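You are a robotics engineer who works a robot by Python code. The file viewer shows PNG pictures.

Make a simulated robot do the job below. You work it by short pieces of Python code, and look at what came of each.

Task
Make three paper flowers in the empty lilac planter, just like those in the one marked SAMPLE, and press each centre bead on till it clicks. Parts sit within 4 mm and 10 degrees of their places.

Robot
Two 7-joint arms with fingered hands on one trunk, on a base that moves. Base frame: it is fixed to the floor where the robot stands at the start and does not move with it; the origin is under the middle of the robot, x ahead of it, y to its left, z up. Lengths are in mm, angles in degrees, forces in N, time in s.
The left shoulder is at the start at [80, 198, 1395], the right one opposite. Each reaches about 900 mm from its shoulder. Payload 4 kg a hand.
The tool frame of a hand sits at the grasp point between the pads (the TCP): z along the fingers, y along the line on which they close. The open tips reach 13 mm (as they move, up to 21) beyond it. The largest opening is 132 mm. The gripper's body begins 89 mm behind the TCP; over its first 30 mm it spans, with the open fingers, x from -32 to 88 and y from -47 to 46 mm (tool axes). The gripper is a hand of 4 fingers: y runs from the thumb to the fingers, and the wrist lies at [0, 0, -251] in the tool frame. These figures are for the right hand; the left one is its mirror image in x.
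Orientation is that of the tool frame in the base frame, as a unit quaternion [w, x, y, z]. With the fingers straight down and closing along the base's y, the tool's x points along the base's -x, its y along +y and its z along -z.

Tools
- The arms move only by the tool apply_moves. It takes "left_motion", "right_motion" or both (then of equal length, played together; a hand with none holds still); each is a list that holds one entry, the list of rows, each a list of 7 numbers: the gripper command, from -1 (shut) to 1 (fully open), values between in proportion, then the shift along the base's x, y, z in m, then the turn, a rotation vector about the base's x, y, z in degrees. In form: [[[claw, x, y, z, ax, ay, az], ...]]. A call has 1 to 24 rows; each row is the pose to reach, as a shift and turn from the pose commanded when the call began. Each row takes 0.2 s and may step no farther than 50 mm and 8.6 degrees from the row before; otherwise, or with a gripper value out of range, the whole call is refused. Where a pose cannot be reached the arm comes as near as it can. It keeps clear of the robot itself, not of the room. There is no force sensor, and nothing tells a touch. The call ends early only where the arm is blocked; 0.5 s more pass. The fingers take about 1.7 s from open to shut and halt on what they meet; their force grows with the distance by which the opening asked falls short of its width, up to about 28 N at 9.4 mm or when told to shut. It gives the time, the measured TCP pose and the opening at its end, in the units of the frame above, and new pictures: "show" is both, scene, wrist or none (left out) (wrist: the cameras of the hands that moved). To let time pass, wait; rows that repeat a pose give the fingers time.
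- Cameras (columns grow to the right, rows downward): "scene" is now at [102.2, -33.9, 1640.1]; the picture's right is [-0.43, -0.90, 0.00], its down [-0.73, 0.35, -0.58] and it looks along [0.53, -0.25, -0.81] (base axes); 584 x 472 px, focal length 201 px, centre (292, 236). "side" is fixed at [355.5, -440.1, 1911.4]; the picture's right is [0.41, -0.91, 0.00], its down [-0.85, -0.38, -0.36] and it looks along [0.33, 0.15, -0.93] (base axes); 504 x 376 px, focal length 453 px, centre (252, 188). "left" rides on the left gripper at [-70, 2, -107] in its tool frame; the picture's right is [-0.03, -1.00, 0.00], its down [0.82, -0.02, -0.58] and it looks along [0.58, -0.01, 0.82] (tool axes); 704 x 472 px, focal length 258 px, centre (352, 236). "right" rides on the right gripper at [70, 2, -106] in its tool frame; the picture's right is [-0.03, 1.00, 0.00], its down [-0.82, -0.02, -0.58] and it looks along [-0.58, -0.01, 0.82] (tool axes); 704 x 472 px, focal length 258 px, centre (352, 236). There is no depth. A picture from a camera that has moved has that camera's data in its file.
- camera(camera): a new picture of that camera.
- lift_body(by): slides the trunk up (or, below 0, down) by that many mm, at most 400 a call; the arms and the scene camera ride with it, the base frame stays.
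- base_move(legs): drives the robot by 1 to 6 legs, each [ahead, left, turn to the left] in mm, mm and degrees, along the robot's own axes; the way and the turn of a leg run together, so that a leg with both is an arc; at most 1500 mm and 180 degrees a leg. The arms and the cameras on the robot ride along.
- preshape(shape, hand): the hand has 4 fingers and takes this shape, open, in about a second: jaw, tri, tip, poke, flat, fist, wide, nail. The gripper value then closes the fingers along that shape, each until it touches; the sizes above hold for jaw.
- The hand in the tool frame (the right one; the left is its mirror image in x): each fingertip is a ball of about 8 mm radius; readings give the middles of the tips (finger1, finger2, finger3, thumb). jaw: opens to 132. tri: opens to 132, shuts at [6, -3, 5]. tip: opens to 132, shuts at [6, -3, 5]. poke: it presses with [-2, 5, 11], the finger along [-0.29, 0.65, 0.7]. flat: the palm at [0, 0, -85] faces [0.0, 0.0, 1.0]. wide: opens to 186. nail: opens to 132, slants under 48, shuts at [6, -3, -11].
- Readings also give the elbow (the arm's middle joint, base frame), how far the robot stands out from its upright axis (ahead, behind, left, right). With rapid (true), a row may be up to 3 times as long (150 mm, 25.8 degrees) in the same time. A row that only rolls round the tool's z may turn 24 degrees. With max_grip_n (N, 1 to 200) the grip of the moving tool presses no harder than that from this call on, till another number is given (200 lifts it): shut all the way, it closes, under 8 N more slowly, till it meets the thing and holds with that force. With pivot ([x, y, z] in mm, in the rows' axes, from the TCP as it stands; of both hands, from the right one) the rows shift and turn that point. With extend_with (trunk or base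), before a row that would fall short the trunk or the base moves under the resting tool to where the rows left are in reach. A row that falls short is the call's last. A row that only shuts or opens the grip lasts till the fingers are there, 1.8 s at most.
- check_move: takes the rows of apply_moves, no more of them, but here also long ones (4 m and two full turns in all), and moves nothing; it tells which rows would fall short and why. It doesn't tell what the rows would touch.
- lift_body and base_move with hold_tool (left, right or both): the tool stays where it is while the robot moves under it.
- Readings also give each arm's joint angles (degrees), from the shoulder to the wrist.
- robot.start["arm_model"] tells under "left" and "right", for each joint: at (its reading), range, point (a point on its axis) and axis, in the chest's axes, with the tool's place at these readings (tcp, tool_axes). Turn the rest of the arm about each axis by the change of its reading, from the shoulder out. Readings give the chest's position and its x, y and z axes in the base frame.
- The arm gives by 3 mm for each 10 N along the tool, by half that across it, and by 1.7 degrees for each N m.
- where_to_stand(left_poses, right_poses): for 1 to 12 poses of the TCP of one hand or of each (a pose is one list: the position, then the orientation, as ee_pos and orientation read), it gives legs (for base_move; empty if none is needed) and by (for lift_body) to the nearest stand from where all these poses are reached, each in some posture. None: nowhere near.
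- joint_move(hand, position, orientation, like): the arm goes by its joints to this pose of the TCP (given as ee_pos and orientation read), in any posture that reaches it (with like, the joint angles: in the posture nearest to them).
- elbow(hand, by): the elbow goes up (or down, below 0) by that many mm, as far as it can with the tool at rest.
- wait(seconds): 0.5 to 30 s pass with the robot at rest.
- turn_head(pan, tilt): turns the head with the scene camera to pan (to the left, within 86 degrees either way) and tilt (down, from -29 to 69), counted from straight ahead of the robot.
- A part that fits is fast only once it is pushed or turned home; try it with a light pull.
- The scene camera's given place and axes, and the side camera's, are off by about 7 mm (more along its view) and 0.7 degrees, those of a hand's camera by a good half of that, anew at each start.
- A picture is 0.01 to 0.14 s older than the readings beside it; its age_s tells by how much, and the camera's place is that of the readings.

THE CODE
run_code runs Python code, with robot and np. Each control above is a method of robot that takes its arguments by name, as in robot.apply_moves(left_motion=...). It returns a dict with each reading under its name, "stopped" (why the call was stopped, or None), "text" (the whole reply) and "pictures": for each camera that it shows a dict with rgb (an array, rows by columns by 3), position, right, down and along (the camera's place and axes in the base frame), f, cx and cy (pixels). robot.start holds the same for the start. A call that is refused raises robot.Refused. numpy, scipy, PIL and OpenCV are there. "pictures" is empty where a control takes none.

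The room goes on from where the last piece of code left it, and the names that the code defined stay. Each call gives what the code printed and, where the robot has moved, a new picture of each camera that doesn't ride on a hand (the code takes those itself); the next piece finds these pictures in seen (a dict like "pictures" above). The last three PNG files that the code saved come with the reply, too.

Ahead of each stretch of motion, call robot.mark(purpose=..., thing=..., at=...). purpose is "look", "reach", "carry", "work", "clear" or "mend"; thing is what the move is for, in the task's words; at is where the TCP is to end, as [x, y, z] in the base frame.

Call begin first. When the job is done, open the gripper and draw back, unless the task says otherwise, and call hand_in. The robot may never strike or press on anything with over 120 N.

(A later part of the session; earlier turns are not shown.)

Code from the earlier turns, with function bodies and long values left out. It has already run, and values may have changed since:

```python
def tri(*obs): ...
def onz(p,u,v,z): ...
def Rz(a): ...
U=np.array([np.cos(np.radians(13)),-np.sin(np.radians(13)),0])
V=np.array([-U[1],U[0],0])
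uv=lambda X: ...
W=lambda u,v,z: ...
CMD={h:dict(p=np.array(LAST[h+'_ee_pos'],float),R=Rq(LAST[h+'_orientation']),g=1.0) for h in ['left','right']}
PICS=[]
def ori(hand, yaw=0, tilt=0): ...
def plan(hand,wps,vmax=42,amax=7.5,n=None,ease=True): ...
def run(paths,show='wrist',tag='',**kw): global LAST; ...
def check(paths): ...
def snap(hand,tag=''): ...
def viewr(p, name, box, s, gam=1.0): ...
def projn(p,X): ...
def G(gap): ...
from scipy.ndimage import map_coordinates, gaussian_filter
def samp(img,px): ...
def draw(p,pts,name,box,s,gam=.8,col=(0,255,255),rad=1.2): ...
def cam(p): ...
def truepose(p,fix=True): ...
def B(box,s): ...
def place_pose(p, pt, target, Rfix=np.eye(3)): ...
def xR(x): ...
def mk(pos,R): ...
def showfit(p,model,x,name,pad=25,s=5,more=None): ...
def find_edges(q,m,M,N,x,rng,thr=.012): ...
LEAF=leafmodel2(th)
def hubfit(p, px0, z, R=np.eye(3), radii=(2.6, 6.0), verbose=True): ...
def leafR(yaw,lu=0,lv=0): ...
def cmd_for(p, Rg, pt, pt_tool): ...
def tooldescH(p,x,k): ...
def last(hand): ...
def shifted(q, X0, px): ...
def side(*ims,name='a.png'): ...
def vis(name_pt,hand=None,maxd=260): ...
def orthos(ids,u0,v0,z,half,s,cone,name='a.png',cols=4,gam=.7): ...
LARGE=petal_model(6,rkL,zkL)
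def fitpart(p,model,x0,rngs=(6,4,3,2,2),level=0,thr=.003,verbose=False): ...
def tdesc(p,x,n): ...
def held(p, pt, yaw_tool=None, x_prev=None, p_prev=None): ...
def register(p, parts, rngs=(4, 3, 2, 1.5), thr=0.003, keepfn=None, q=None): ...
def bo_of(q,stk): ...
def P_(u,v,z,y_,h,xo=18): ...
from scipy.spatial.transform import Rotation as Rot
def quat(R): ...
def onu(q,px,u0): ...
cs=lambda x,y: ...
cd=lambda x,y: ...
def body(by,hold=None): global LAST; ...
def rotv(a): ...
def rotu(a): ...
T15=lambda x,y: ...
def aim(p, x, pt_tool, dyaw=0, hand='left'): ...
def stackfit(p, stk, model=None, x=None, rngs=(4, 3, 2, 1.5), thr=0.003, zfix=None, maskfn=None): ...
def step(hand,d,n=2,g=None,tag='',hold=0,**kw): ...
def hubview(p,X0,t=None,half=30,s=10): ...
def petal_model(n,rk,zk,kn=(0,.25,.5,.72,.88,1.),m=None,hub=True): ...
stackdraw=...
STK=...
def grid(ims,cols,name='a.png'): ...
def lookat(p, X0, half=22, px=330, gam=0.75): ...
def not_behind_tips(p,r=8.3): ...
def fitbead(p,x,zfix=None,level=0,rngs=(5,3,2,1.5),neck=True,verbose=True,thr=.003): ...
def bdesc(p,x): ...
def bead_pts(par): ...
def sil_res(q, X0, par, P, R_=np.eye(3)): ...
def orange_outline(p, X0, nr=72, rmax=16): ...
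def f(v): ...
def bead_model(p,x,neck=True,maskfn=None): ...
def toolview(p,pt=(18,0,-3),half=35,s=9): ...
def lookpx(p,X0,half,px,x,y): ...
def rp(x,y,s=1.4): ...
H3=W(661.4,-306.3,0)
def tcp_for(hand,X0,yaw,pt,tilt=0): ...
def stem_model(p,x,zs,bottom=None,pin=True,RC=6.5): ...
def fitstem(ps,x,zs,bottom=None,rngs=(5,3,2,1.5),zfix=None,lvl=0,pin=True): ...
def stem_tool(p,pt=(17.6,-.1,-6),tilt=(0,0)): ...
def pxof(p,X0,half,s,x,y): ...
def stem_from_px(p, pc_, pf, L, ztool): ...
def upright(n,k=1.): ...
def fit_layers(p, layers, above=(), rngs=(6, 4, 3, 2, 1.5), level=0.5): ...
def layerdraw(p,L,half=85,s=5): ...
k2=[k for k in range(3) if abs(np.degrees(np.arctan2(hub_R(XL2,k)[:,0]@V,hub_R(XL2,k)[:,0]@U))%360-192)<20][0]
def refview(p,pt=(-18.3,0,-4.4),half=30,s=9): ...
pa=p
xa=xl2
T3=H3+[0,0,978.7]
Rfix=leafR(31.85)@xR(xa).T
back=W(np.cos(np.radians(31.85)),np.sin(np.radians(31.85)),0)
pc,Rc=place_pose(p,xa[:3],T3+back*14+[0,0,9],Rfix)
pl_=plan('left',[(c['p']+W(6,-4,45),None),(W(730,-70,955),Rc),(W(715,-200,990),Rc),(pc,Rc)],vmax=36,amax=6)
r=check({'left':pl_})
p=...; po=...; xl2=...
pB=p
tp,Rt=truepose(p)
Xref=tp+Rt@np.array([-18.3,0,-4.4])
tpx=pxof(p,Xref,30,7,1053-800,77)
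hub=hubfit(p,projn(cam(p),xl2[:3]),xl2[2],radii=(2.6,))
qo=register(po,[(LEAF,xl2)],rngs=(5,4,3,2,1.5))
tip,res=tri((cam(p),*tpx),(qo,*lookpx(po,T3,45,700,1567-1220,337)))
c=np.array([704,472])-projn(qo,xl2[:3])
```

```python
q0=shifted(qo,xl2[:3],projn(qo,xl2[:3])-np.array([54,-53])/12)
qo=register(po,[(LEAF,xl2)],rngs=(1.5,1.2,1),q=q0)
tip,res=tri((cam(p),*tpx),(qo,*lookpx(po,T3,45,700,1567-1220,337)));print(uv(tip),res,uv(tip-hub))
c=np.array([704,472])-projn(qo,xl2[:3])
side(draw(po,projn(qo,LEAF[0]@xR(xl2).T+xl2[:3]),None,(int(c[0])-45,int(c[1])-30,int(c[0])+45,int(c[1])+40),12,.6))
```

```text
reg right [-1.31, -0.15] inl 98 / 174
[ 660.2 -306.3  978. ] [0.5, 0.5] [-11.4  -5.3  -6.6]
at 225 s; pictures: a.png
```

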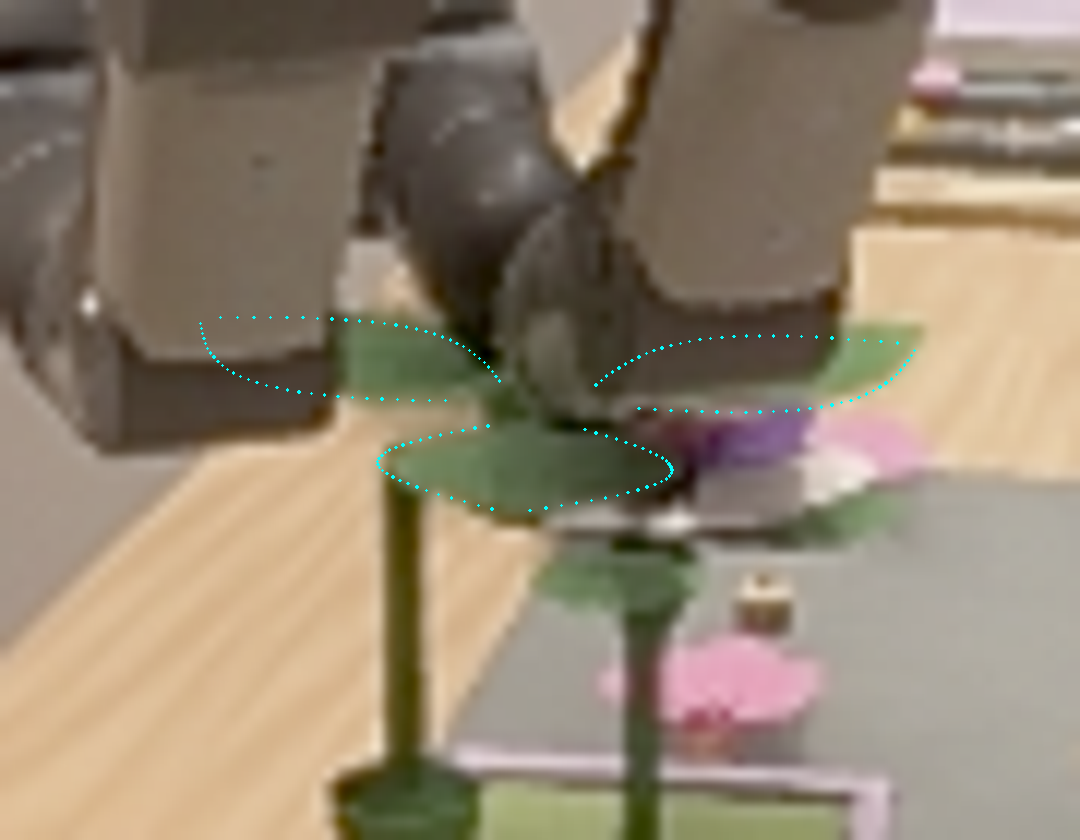

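```python
tipL=hub+W(-11.6,-5.45,-5.2)
pc,Rc=place_pose(pB,hub,tipL+[0,0,6.3],leafR(31.85)@xR(xl2).T)
c=CMD['left']
run({'left':[((c['p']+pc)/2+[0,0,1.5],Rot.from_matrix(np.array([c['R'],Rc])).mean().as_matrix(),-1),(pc+[0,0,.5],Rc,-1),(pc,Rc,-1)]},tag='l2 over')
p=last('left');po=snap('right');xa=xl2
xl2=fitpart(p,LEAF,held(p,None,x_prev=xa,p_prev=pB),rngs=(5,3,2,2),level=.02,verbose=True);print(tooldescH(p,xl2,k2))
side(refview(p,half=25,s=12),hubview(p,xl2[:3],xl2[:3]-[0,0,7],25,12),lookat(po,T3,45,700))
```

```text
left t 226.2 uvz [ 646.9 -313.5  983.5] err [-0.6  2.   0.9] rot [-0.08, 0.12, -0.32] gap 1.7 q [-47.4, 22.5, 36.2, 47.4, 130.5, 132.1, -66.2] chest 1396.2
fit n [136] med 0.29 hub [ 661.8 -304.9  986. ] lean u,v [-0.5, -0.7] yaw 32.1
(array([-17.7,   0.6,  -3.3]), array([-1.5,  0.7, -6.5]))
at 226 s; pictures: scene, side, a.png
```

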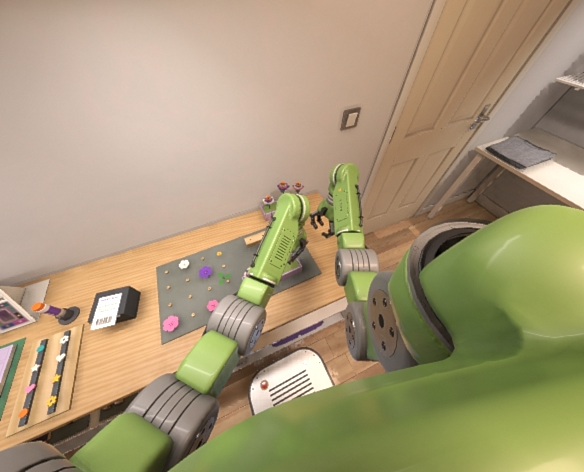

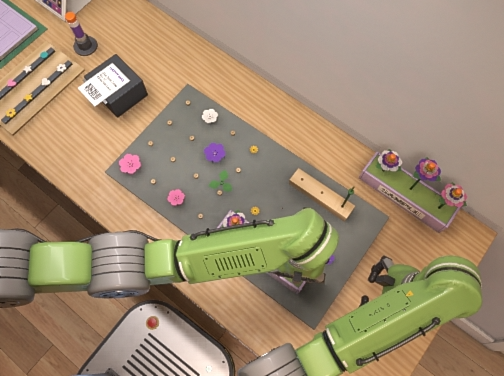

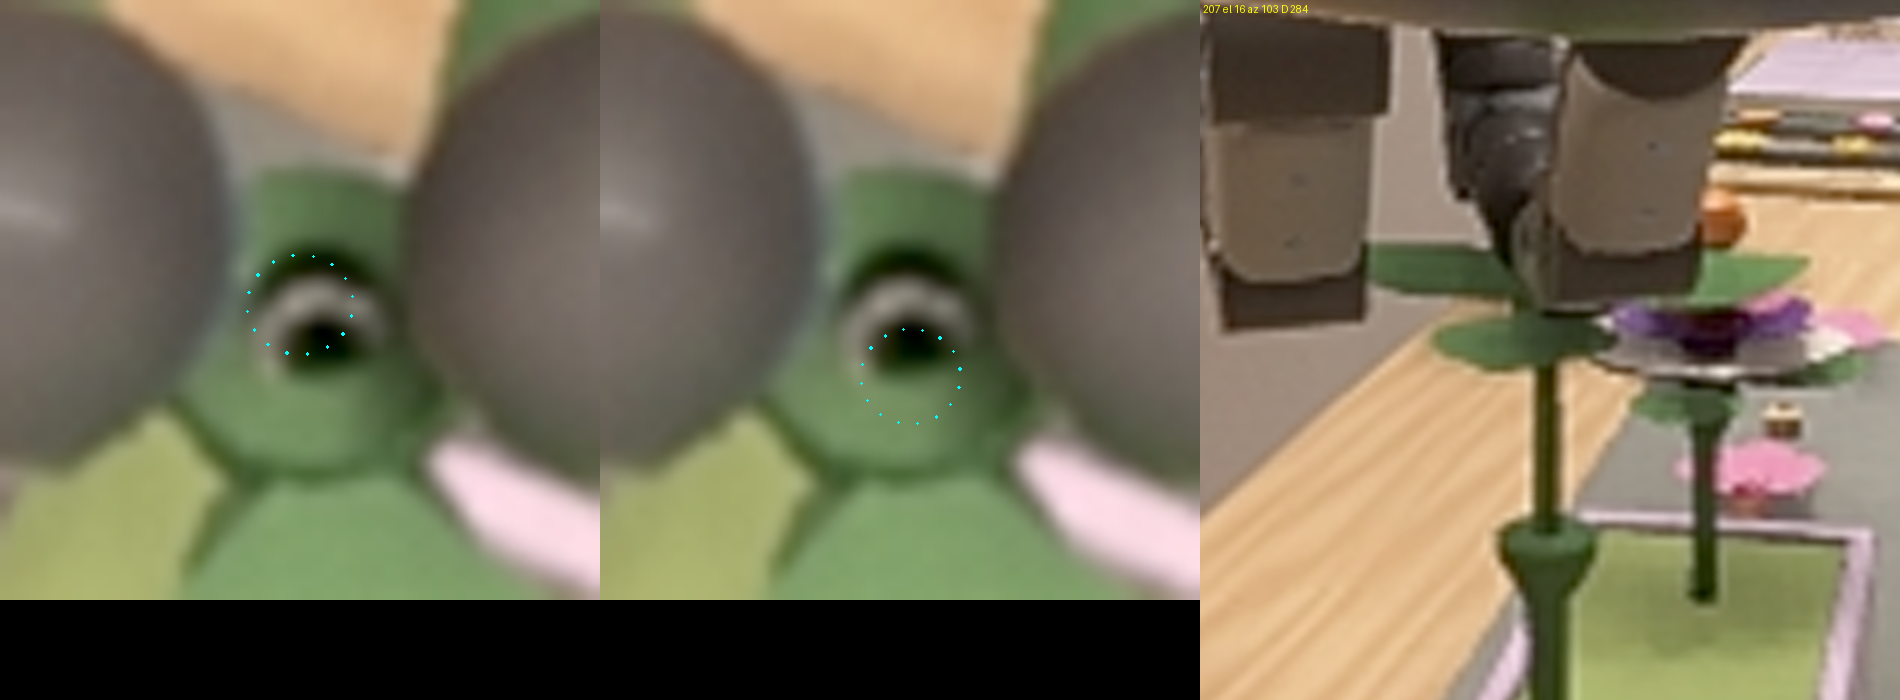

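```python
c=CMD['left'];d=c['R']@np.array([.3,.15,0]);d[2]=0;pa=p;xa=xl2
run({'left':[(c['p']+d+[0,0,z_],c['R'],-1) for z_ in(-1.5,-4.5,-9)]},tag='l2 enter')
p=last('left');po=snap('right')
xl2=fitpart(p,LEAF,held(p,None,x_prev=xa,p_prev=pa),rngs=(4,3,2,2),level=.02,verbose=True);print(tooldescH(p,xl2,k2))
side(refview(p,half=25,s=12),lookat(po,T3,45,700))
```

```text
left t 227.4 uvz [ 644.7 -313.5  974.1] err [-2.4  2.   0.5] rot [-0.08, 0.12, -0.32] gap 1.7 q [-47.5, 22.5, 34.9, 47.8, 131.6, 130.4, -65.0] chest 1396.1
fit n [133] med 0.27 hub [ 661.9 -305.2  976.4] lean u,v [-0.0, -0.6] yaw 32.1
(array([-17.6,   0.6,  -3.1]), array([-1.6,  1.1, -6.5]))
at 228 s; pictures: scene, side, a.png
```

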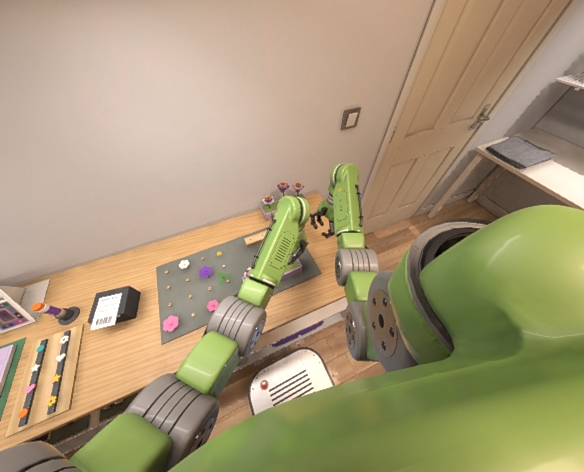

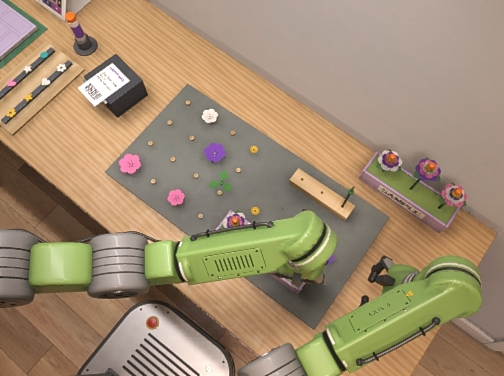

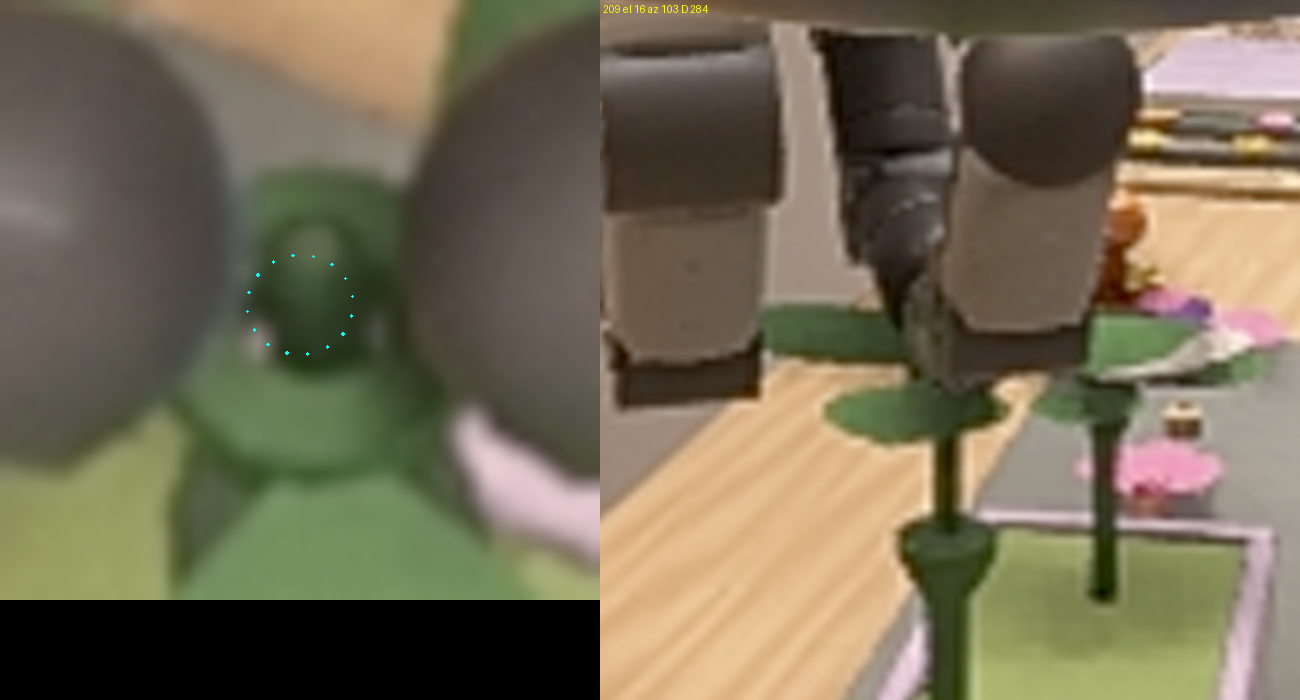

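```python
c=CMD['left'];p0=c['p']+[0,0,-17.5];R_=c['R']
run({'left':[(c['p']+[0,0,z_],R_,-1) for z_ in(-5,-12,-17.5,-17.5)]},tag='l2 low')
pa=last('left')
robot.mark(purpose='clear',thing='leaf set on the medium stem',at=[float(a) for a in p0+[0,0,34]])
run({'left':[(p0,R_,G(20)),(p0+[0,0,8],R_,G(20)),(p0+[0,0,22],R_,G(22)),(p0+[0,0,34],R_,G(24))]},tag='l2 released',max_grip_n=200)
p=last('left');po=snap('right')
xs3=fitpart(p,LEAF,mk(H3+[0,0,956],leafR(32)),rngs=(7,4,3,2,2),level=.1,verbose=True)
side(refview(pa,half=25,s=8),showfit(p,LEAF,xs3,None,pad=20,s=5,more=[xs3[:3]+[0,0,21]]),lookat(po,T3-[0,0,15],45,700))
```

```text
left t 228.5 uvz [ 647.1 -313.6  955.5] err [-0.   1.9 -0.6] rot [-0.08, 0.12, -0.2] gap 1.7 q [-47.4, 23.2, 31.9, 47.8, 134.1, 126.6, -62.5] chest 1396.2
left t 230.6 uvz [ 645.3 -312.2  989.9] err [-1.9  3.2 -0.2] rot [-0.08, 0.12, -0.32] gap 22.3 q [-47.3, 22.2, 37.5, 47.5, 129.4, 133.7, -67.3] chest 1396.1
fit n [144] med 0.21 hub [ 660.5 -305.7  955.4] lean u,v [0.8, 1.5] yaw 33.1
at 231 s; pictures: scene, side, a.png
```

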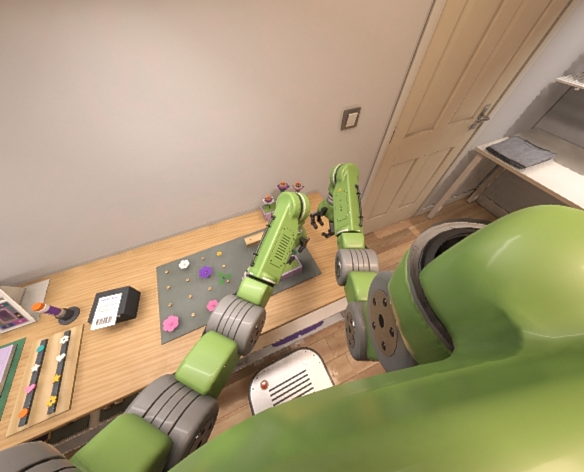

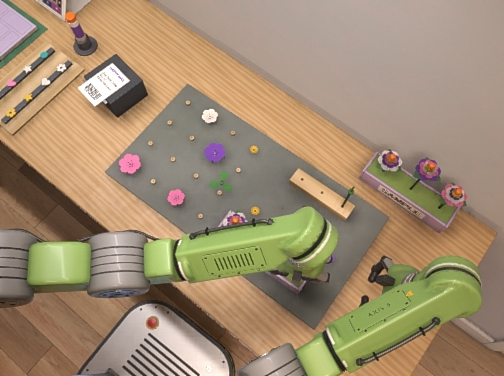

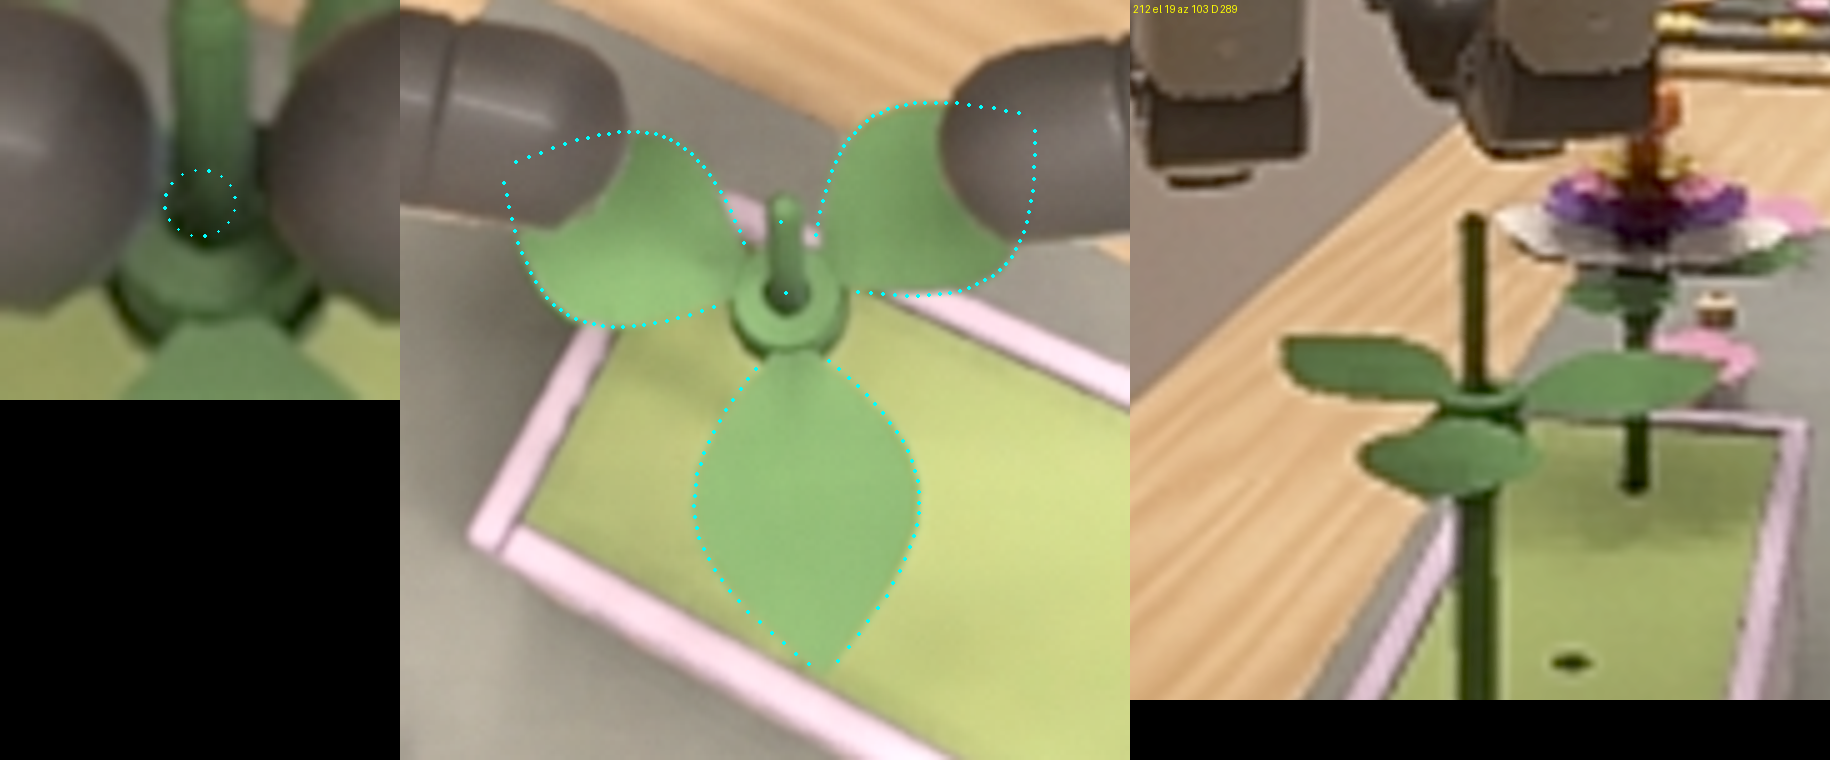

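```python
px=projn(cam(p),LEAF[0]@xR(xs3).T+xs3[:3]);px2=np.vstack([px,projn(cam(p),xs3[None,:3]),projn(cam(p),np.array([xs3[:3]+[0,0,21]]))]);lo=np.array([704,472])-px2.max(0)-20
tpx=B((int(lo[0]),int(lo[1])),5)(785-400,211)
q0=shifted(cam(po),xs3[:3],lookpx(po,T3-[0,0,15],45,700,1478-1130,397));qo=register(po,[(LEAF,xs3)],rngs=(2,1.5,1),q=q0)
tip3,res=tri((cam(p),*tpx),(qo,*lookpx(po,T3-[0,0,15],45,700,1473-1130,226)));print(uv(tip3),res,uv(tip3-xs3[:3]))
STK1=STK;STK=dict(parts=[(LEAF,xs3)],tip=tip3)
v=sorted(vis(W(639,189,838.7),maxd=520),key=lambda t_:t_[1]);print(v[:20])
orthos([a for a,d,e in v[:8]],639,189,841,40,4,0)
```

```text
reg right [0.26, -1.34] inl 149 / 174
[ 659.6 -305.7  977. ] [0.0, 0.0] [-0.9 -0.  21.7]
[(41, 222, 26), (45, 223, 26), (46, 223, 26), (43, 224, 26), (44, 224, 26), (47, 226, 28), (48, 226, 28), (50, 226, 28), (39, 230, 29), (40, 230, 29), (56, 238, 29), (57, 238, 29), (72, 238, 20), (73, 238, 20), (75, 238, 20), (38, 242, 34), (71, 246, 22), (201, 246, 21), (200, 247, 21), (202, 248, 21)]
at 231 s; pictures: a.png
```

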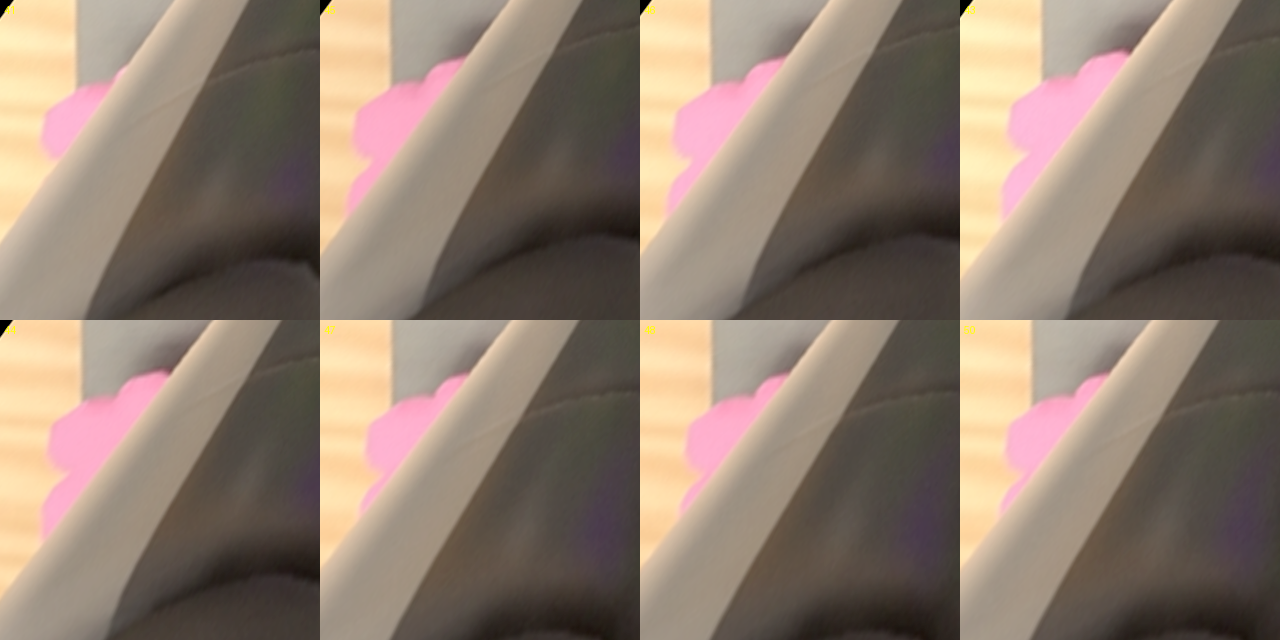

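```python
ps=robot.camera(camera='side')['pictures']['side']
def harm(ps,u,v,z,r0,r1,n):
    img=ps['rgb'].astype(float);t=np.linspace(0,2*np.pi,120,endpoint=False)
    c=np.array([u,v],float)
    g=np.arange(-45,45.1,1.);GU,GV=np.meshgrid(g,g)
    for it in range(3):
        P=(c[0]+GU)[...,None]*U+(c[1]+GV)[...,None]*V+np.array([0,0,z]);a=samp(img,projn(ps,P));col=np.median(a[(np.hypot(GU,GV)<r0*.6)&(np.hypot(GU,GV)>6)],0)
        m=np.clip(1.3-np.linalg.norm(a-col,axis=2)/70,0,1)*(np.hypot(GU,GV)<r1+5);c=c+[(m*GU).sum()/m.sum(),(m*GV).sum()/m.sum()]
    w=m*(np.hypot(GU,GV)>r0);h=(w*np.exp(1j*n*np.arctan2(GV,GU))).sum();return c.round(1),round(np.degrees(np.angle(h))/n,1),round(abs(h),1)
print('pinkL',harm(ps,639,189,842,22,30,6),'purpL',harm(ps,796.5,35,842,22,30,6),'pinkM',harm(ps,640,35,842,16,23,6),'whiteM',harm(ps,874,113.7,842,16,23,6))
print([(i,PICS[i]['tag']) for i in range(91,107)])
for i in (91,92,93,94,95,96,98):
    p_=PICS[i];print(i,p_['tag'],uv(p_['tp']),round(np.degrees(np.arctan2(p_['tR'][:,0]@V,p_['tR'][:,0]@U))%360,1),p_['tips'].tolist())
grid([viewr(PICS[i],None,(242,190,462,400),2.2,.8) for i in (91,92,93,94,95,96,98,100)],4)
```

```text
pinkL (array([637.2, 190.9]), np.float64(-4.2), np.float64(171.2)) purpL (array([795.3,  36.7]), np.float64(-5.1), np.float64(132.9)) pinkM (array([638.6,  35.6]), np.float64(21.0), np.float64(82.8)) whiteM (array([871.1, 113.9]), np.float64(21.0), np.float64(80.9))
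[(91, 'wL hover'), (92, 'wL down'), (93, 'wL close'), (94, 'wL cradled'), (95, 'wL lift'), (96, 'wL over'), (97, 'wL over'), (98, 'wL enter'), (99, ''), (100, 'wL released'), (101, 'wL released'), (102, 'wL knob'), (103, 'wL turned'), (104, ''), (105, 'wL done'), (106, 'wL done')]
91 wL hover [640.4 -42.4 851.3] 265.3 [[-18.3, 29.9, -11.1], [17.9, 30.1, -11.5], [18.2, -29.9, -10.8], [-19.3, -29.4, -11.2]]
92 wL down [640.  -44.3 827.6] 265.2 [[-18.0, 27.6, -11.5], [17.9, 28.2, -10.9], [17.4, -27.2, -10.7], [-18.5, -27.6, -11.5]]
93 wL close [640.2 -44.1 827.5] 265.2 [[-17.6, 20.4, -10.8], [17.9, 20.0, -11.7], [18.4, -20.1, -11.0], [-19.1, -20.4, -11.3]]
94 wL cradled [640.2 -44.1 827.5] 265.2 [[-17.6, 20.4, -10.8], [17.9, 20.0, -11.7], [18.4, -20.1, -11.0], [-19.1, -20.4, -11.3]]
95 wL lift [641.  -43.6 852.1] 265.2 [[-17.9, 16.5, -10.8], [18.5, 16.9, -11.5], [17.6, -16.9, -11.4], [-19.2, -17.1, -11.5]]
96 wL over [ 656.6 -144.   941.2] 227.1 [[-17.9, 16.5, -10.8], [18.5, 16.9, -11.5], [17.6, -16.9, -11.4], [-19.2, -17.1, -11.5]]
98 wL enter [ 653.4 -143.8  932.3] 227.1 [[-17.9, 16.5, -10.8], [18.5, 16.9, -11.5], [17.6, -16.9, -11.4], [-19.2, -17.1, -11.5]]
at 231 s; pictures: a.png
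```

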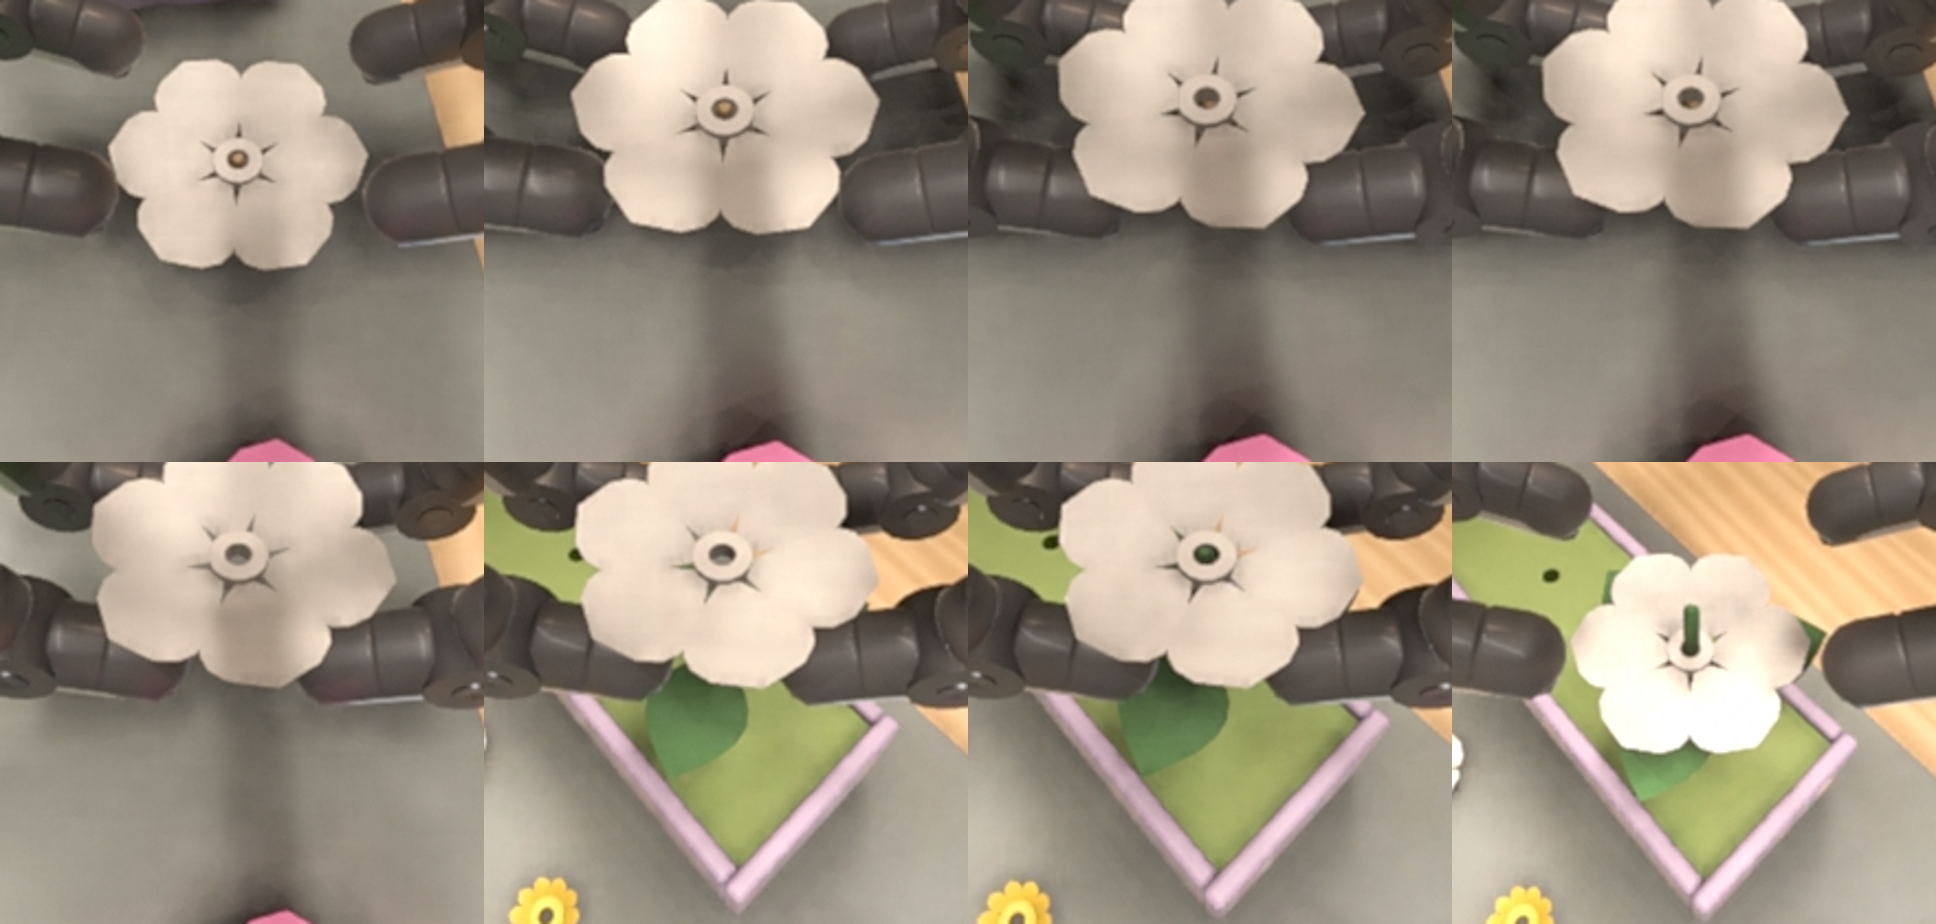

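```python
XP=mk(W(639.5,190,838.7),leafR(-4.2))
pc,Rc=cmd_for(p,ori('left',205.8,0),XP[:3],(0,0,13))
c=CMD['left']
pl_=plan('left',[(W(650,-130,995),Rc,G(35)),(W(643,60,945),Rc,G(45)),(pc+[0,0,22],Rc,G(45)),(pc,Rc,G(45))],vmax=44)
r=check({'left':pl_+[(pc-[0,0,25],Rc,G(45))]})
if 'every row is in reach' in r['text']:
    robot.mark(purpose='reach',thing='large pink petal layer',at=[float(a) for a in pc-[0,0,25]])
    run({'left':pl_},tag='pL hover')
    p=last('left')
    xp=fitpart(p,LARGE,XP,rngs=(8,5,3,2,2),level=.5,verbose=True);print(tdesc(p,xp,6))
    side(showfit(p,LARGE,xp,None,pad=60,s=4))
```

```text
16 rows: every row is in reach
left fingertips at the last pose, as now bent (base frame): [[680.0, 64.0, 839.0], [644.0, 56.0, 839.0], [653.0, 17.0, 839.0], [688.0, 25.0, 840.0]]
left t 234.9 uvz [642.8 190.8 857.3] err [1.4 3.7 3.9] rot [-0.24, 0.08, -0.41] gap 43.5 q [17.0, -16.6, 50.4, 61.7, 140.8, 117.3, -121.2] chest 1397.5
fit n [178] med 0.15 hub [638.7 190.3 839.2] lean u,v [0.4, 0.3] yaw -4.7
tool [3.5, 1.1, 17.8] tilt x,y [-0.5, -0.0] petal from tool x -29.6 | hub [638.7 190.3 839.2] lean u,v [0.4, 0.3] yaw -4.7
at 235 s; pictures: scene, side, a.png
```

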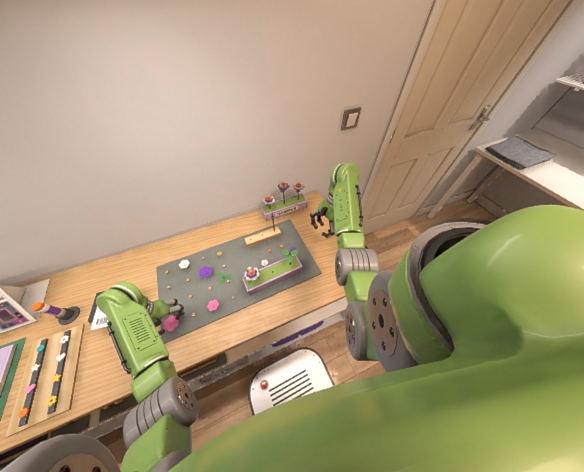

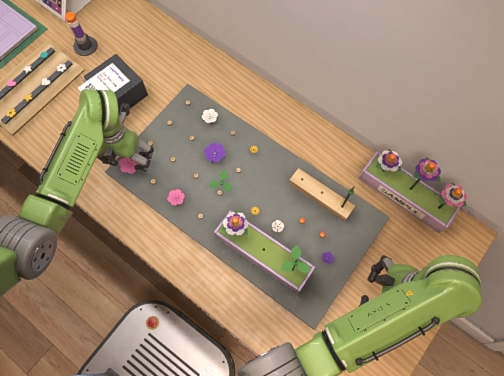

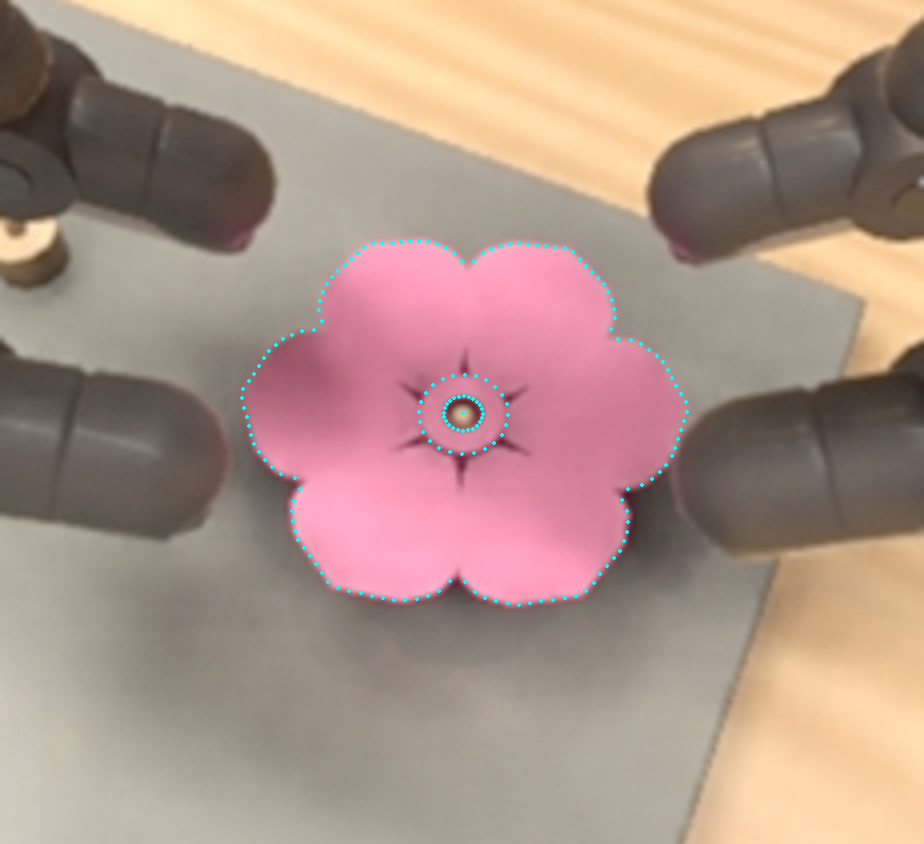

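```python
Mo=LARGE[0][:,:2];Mo=np.c_[Mo[:,1],Mo[:,0]]
print('clearance',np.linalg.norm(Mo-[18,30.9],axis=1).min()-7.7)
pc,Rc=aim(p,xp,(0,0,-12.3),dyaw=0.4)
pl_=[(pc+[0,0,24],Rc,G(47)),(pc+[0,0,17],Rc,G(47)),(pc+[0,0,8],Rc,G(47)),(pc+[0,0,2],Rc,G(47)),(pc,Rc,G(47))]
run({'left':pl_},tag='pL down')
pa=p;p=last('left')
xp=fitpart(p,LARGE,xp,rngs=(6,4,3,2,2),level=.2,verbose=True);print(tdesc(p,xp,6),p['tips'].tolist())
side(showfit(p,LARGE,xp,None,pad=45,s=4))
```

```text
clearance 2.7319810044545205
left t 236.3 uvz [636.7 188.  826.4] err [-1.   1.5  3.2] rot [-0.12, 0.09, -0.35] gap 48.3 q [16.8, -15.1, 45.6, 60.4, 144.1, 110.8, -118.1] chest 1396.8
fit n [180] med 0.2 hub [638.  190.4 838.6] lean u,v [0.2, 0.4] yaw -4.8
tool [-1.6, 1.0, -14.3] tilt x,y [-0.3, 0.3] petal from tool x 29.9 | hub [638.  190.4 838.6] lean u,v [0.2, 0.4] yaw -4.8 [[-17.4, 31.0, -10.5], [17.8, 30.3, -10.5], [18.1, -32.0, -11.2], [-18.4, -32.1, -11.1]]
at 236 s; pictures: scene, side, a.png
```

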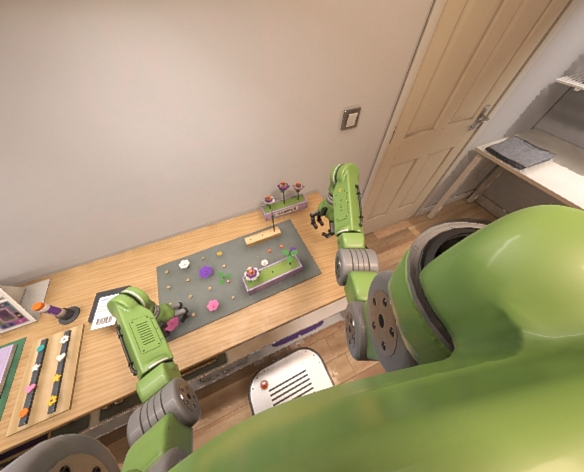

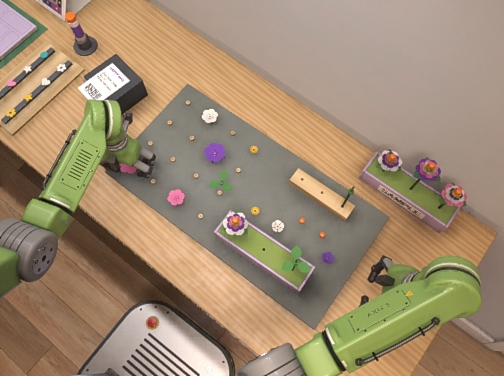

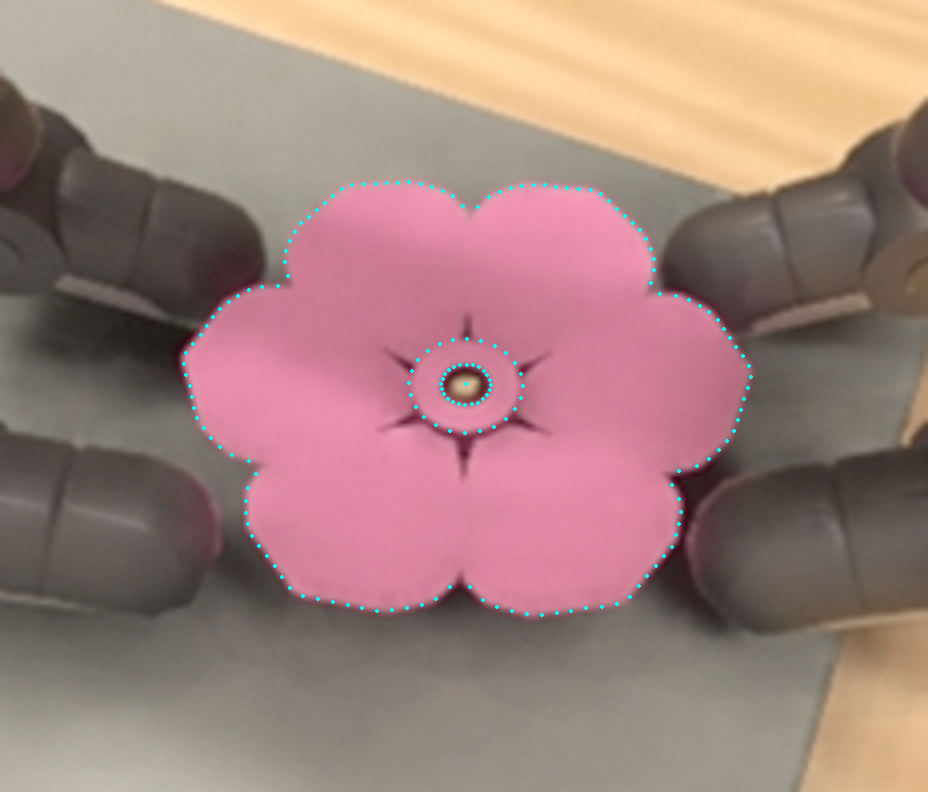

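```python
c=CMD['left'];R_=c['R'];p0=c['p']+R_@np.array([-1.2,1.0,-1.2])
run({'left':[(p0,R_,G(42)),(p0,R_,G(18))]+[(p0,R_,G(18))]*4},tag='pL close',max_grip_n=3)
pa=last('left');xa=fitpart(pa,LARGE,xp,rngs=(9,7,4,3,2,2),level=.2,verbose=True);print(tdesc(pa,xa,6),pa['tips'].tolist())
robot.mark(purpose='carry',thing='large pink petal layer to the medium stem',at=[float(a) for a in H3+[0,0,975]])
run({'left':[(p0+[0,0,z_],R_,G(18)) for z_ in(3,9,17,25)]},tag='pL lift')
p=last('left')
def fit_yaws(p,model,x0,per,dy=(0,-12,12),**kw):
    best=None
    for a in dy:
        x_=fitpart(p,model,mk(x0[:3],xR(x0)@Rz(a)),**kw)
        img=gaussian_filter(p['rgb'].astype(float),(.5,.5,0))/255;ok,e_,n=find_edges(cam(p),img,*model,x_,1.5,.003)
        sc=int((np.abs(((projn(cam(p),model[0]@xR(x_).T+x_[:3])-e_)*n).sum(1))[ok]<.5).sum())
        if best is None or sc>best[0]: best=(sc,x_)
    print('inliers',best[0],'/',len(model[0]));return best[1]
tp,Rt=truepose(p)
xp=fit_yaws(p,LARGE,mk(tp+Rt@np.array([0,0,-16.5]),xR(xp)),60,dy=(0,-15,15),rngs=(7,4,3,2,2),level=.1);print(tdesc(p,xp,6),p['tips'].tolist())
side(showfit(pa,LARGE,xa,None,pad=30,s=4),showfit(p,LARGE,xp,None,pad=30,s=4))
```

```text
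left t 238.9 uvz [637.7 189.9 825.5] err [-0.7  2.   1.1] rot [-0.14, 0.21, -0.47] gap 15.8 q [17.0, -15.0, 45.6, 60.4, 144.1, 110.9, -118.3] chest 1396.2
fit n [180] med 0.2 hub [640.2 191.4 842.6] lean u,v [-0.5, -0.6] yaw -17.0
tool [-2.0, 0.8, -17.6] tilt x,y [0.7, -0.3] petal from tool x -17.8 | hub [640.2 191.4 842.6] lean u,v [-0.5, -0.6] yaw -17.0 [[-17.8, 14.4, -11.4], [18.2, 14.6, -12.1], [18.5, -13.9, -11.2], [-18.4, -15.7, -11.5]]
left t 240.2 uvz [636.6 190.  851. ] err [-1.8  2.   1.6] rot [-0.24, 0.08, -0.47] gap 17.4 q [17.1, -17.2, 49.7, 62.2, 141.4, 116.1, -121.2] chest 1396.1
inliers 153 / 180
tool [-1.8, 0.8, -17.0] tilt x,y [0.8, 0.3] petal from tool x -17.7 | hub [638.5 191.7 867. ] lean u,v [-0.9, 0.0] yaw -17.2 [[-17.6, 15.7, -10.9], [17.6, 15.5, -11.2], [18.2, -15.6, -10.5], [-18.4, -15.7, -11.5]]
at 240 s; pictures: scene, side, a.png
```

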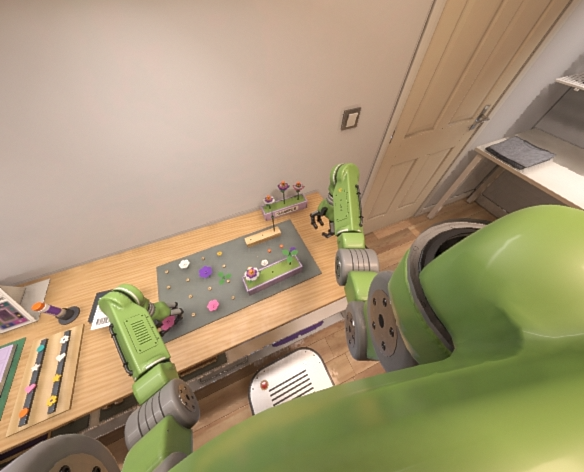

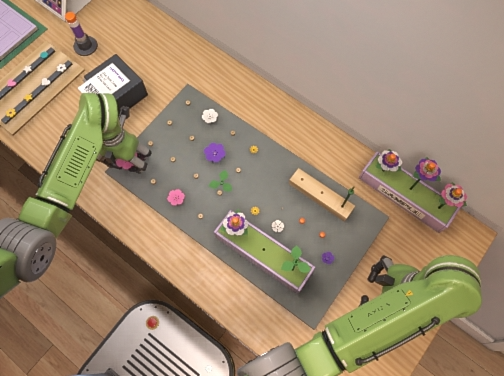

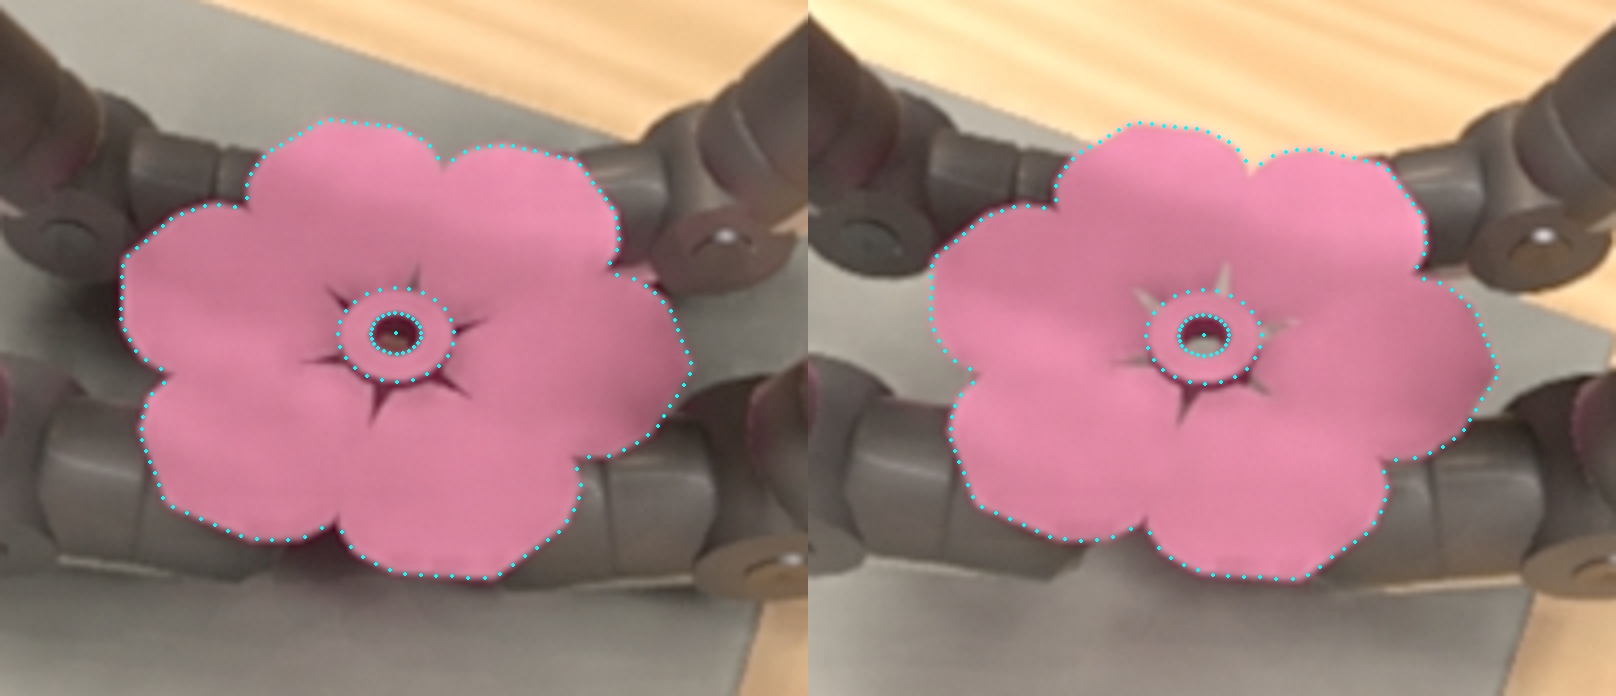

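```python
pa=p;xa=xp
tp,Rt=truepose(p);Rfix=ori('left',211.85,0)@Rt.T
pc,Rc=place_pose(p,xa[:3],tip3+W(1,0,12),Rfix)
c=CMD['left']
pl_=plan('left',[(c['p']+W(2,-18,35),None),(W(646,40,960),Rc),(W(652,-90,987),Rc),(pc+W(0,45,17),Rc),(pc+[0,0,10],Rc),(pc,Rc)],vmax=34)
r=check({'left':pl_})
if 'every row is in reach' in r['text']:
    run({'left':pl_},tag='pL over')
    ph=last('left');po=snap('right')
    x=fit_yaws(ph,LARGE,held(ph,None,x_prev=xa,p_prev=pa),60,dy=(0,),rngs=(6,4,3,2,2),level=.1);print(tdesc(ph,x,6))
    t=stackfit(ph,STK,LARGE,x,rngs=(8,5,3,2,1.5))
    side(stackdraw(ph,STK,t,(LARGE,x),100,4),lookat(po,T3-[0,0,5],45,800))
```

```text
18 rows: every row is in reach
left fingertips at the last pose, as now bent (base frame): [[585.0, -427.0, 983.0], [551.0, -438.0, 983.0], [562.0, -469.0, 983.0], [596.0, -457.0, 984.0]]
left t 244.2 uvz [ 659.7 -309.5  972.8] err [-1.  -0.   1.4] rot [0.16, 0.2, -0.32] gap 17.4 q [-45.5, 27.0, 31.0, 45.6, 132.5, 130.8, -60.4] chest 1395.9
inliers 141 / 180
tool [-2.0, 0.8, -16.7] tilt x,y [0.3, 0.4] petal from tool x -17.6 | hub [ 659.8 -305.9  989.2] lean u,v [-0.3, -0.1] yaw -10.3
  stack left tip [659.33, -304.97, 978.51] inl 49 / 50 tip-hub [-0.45, 0.88, -10.72]
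at 244 s; pictures: scene, side, a.png
```

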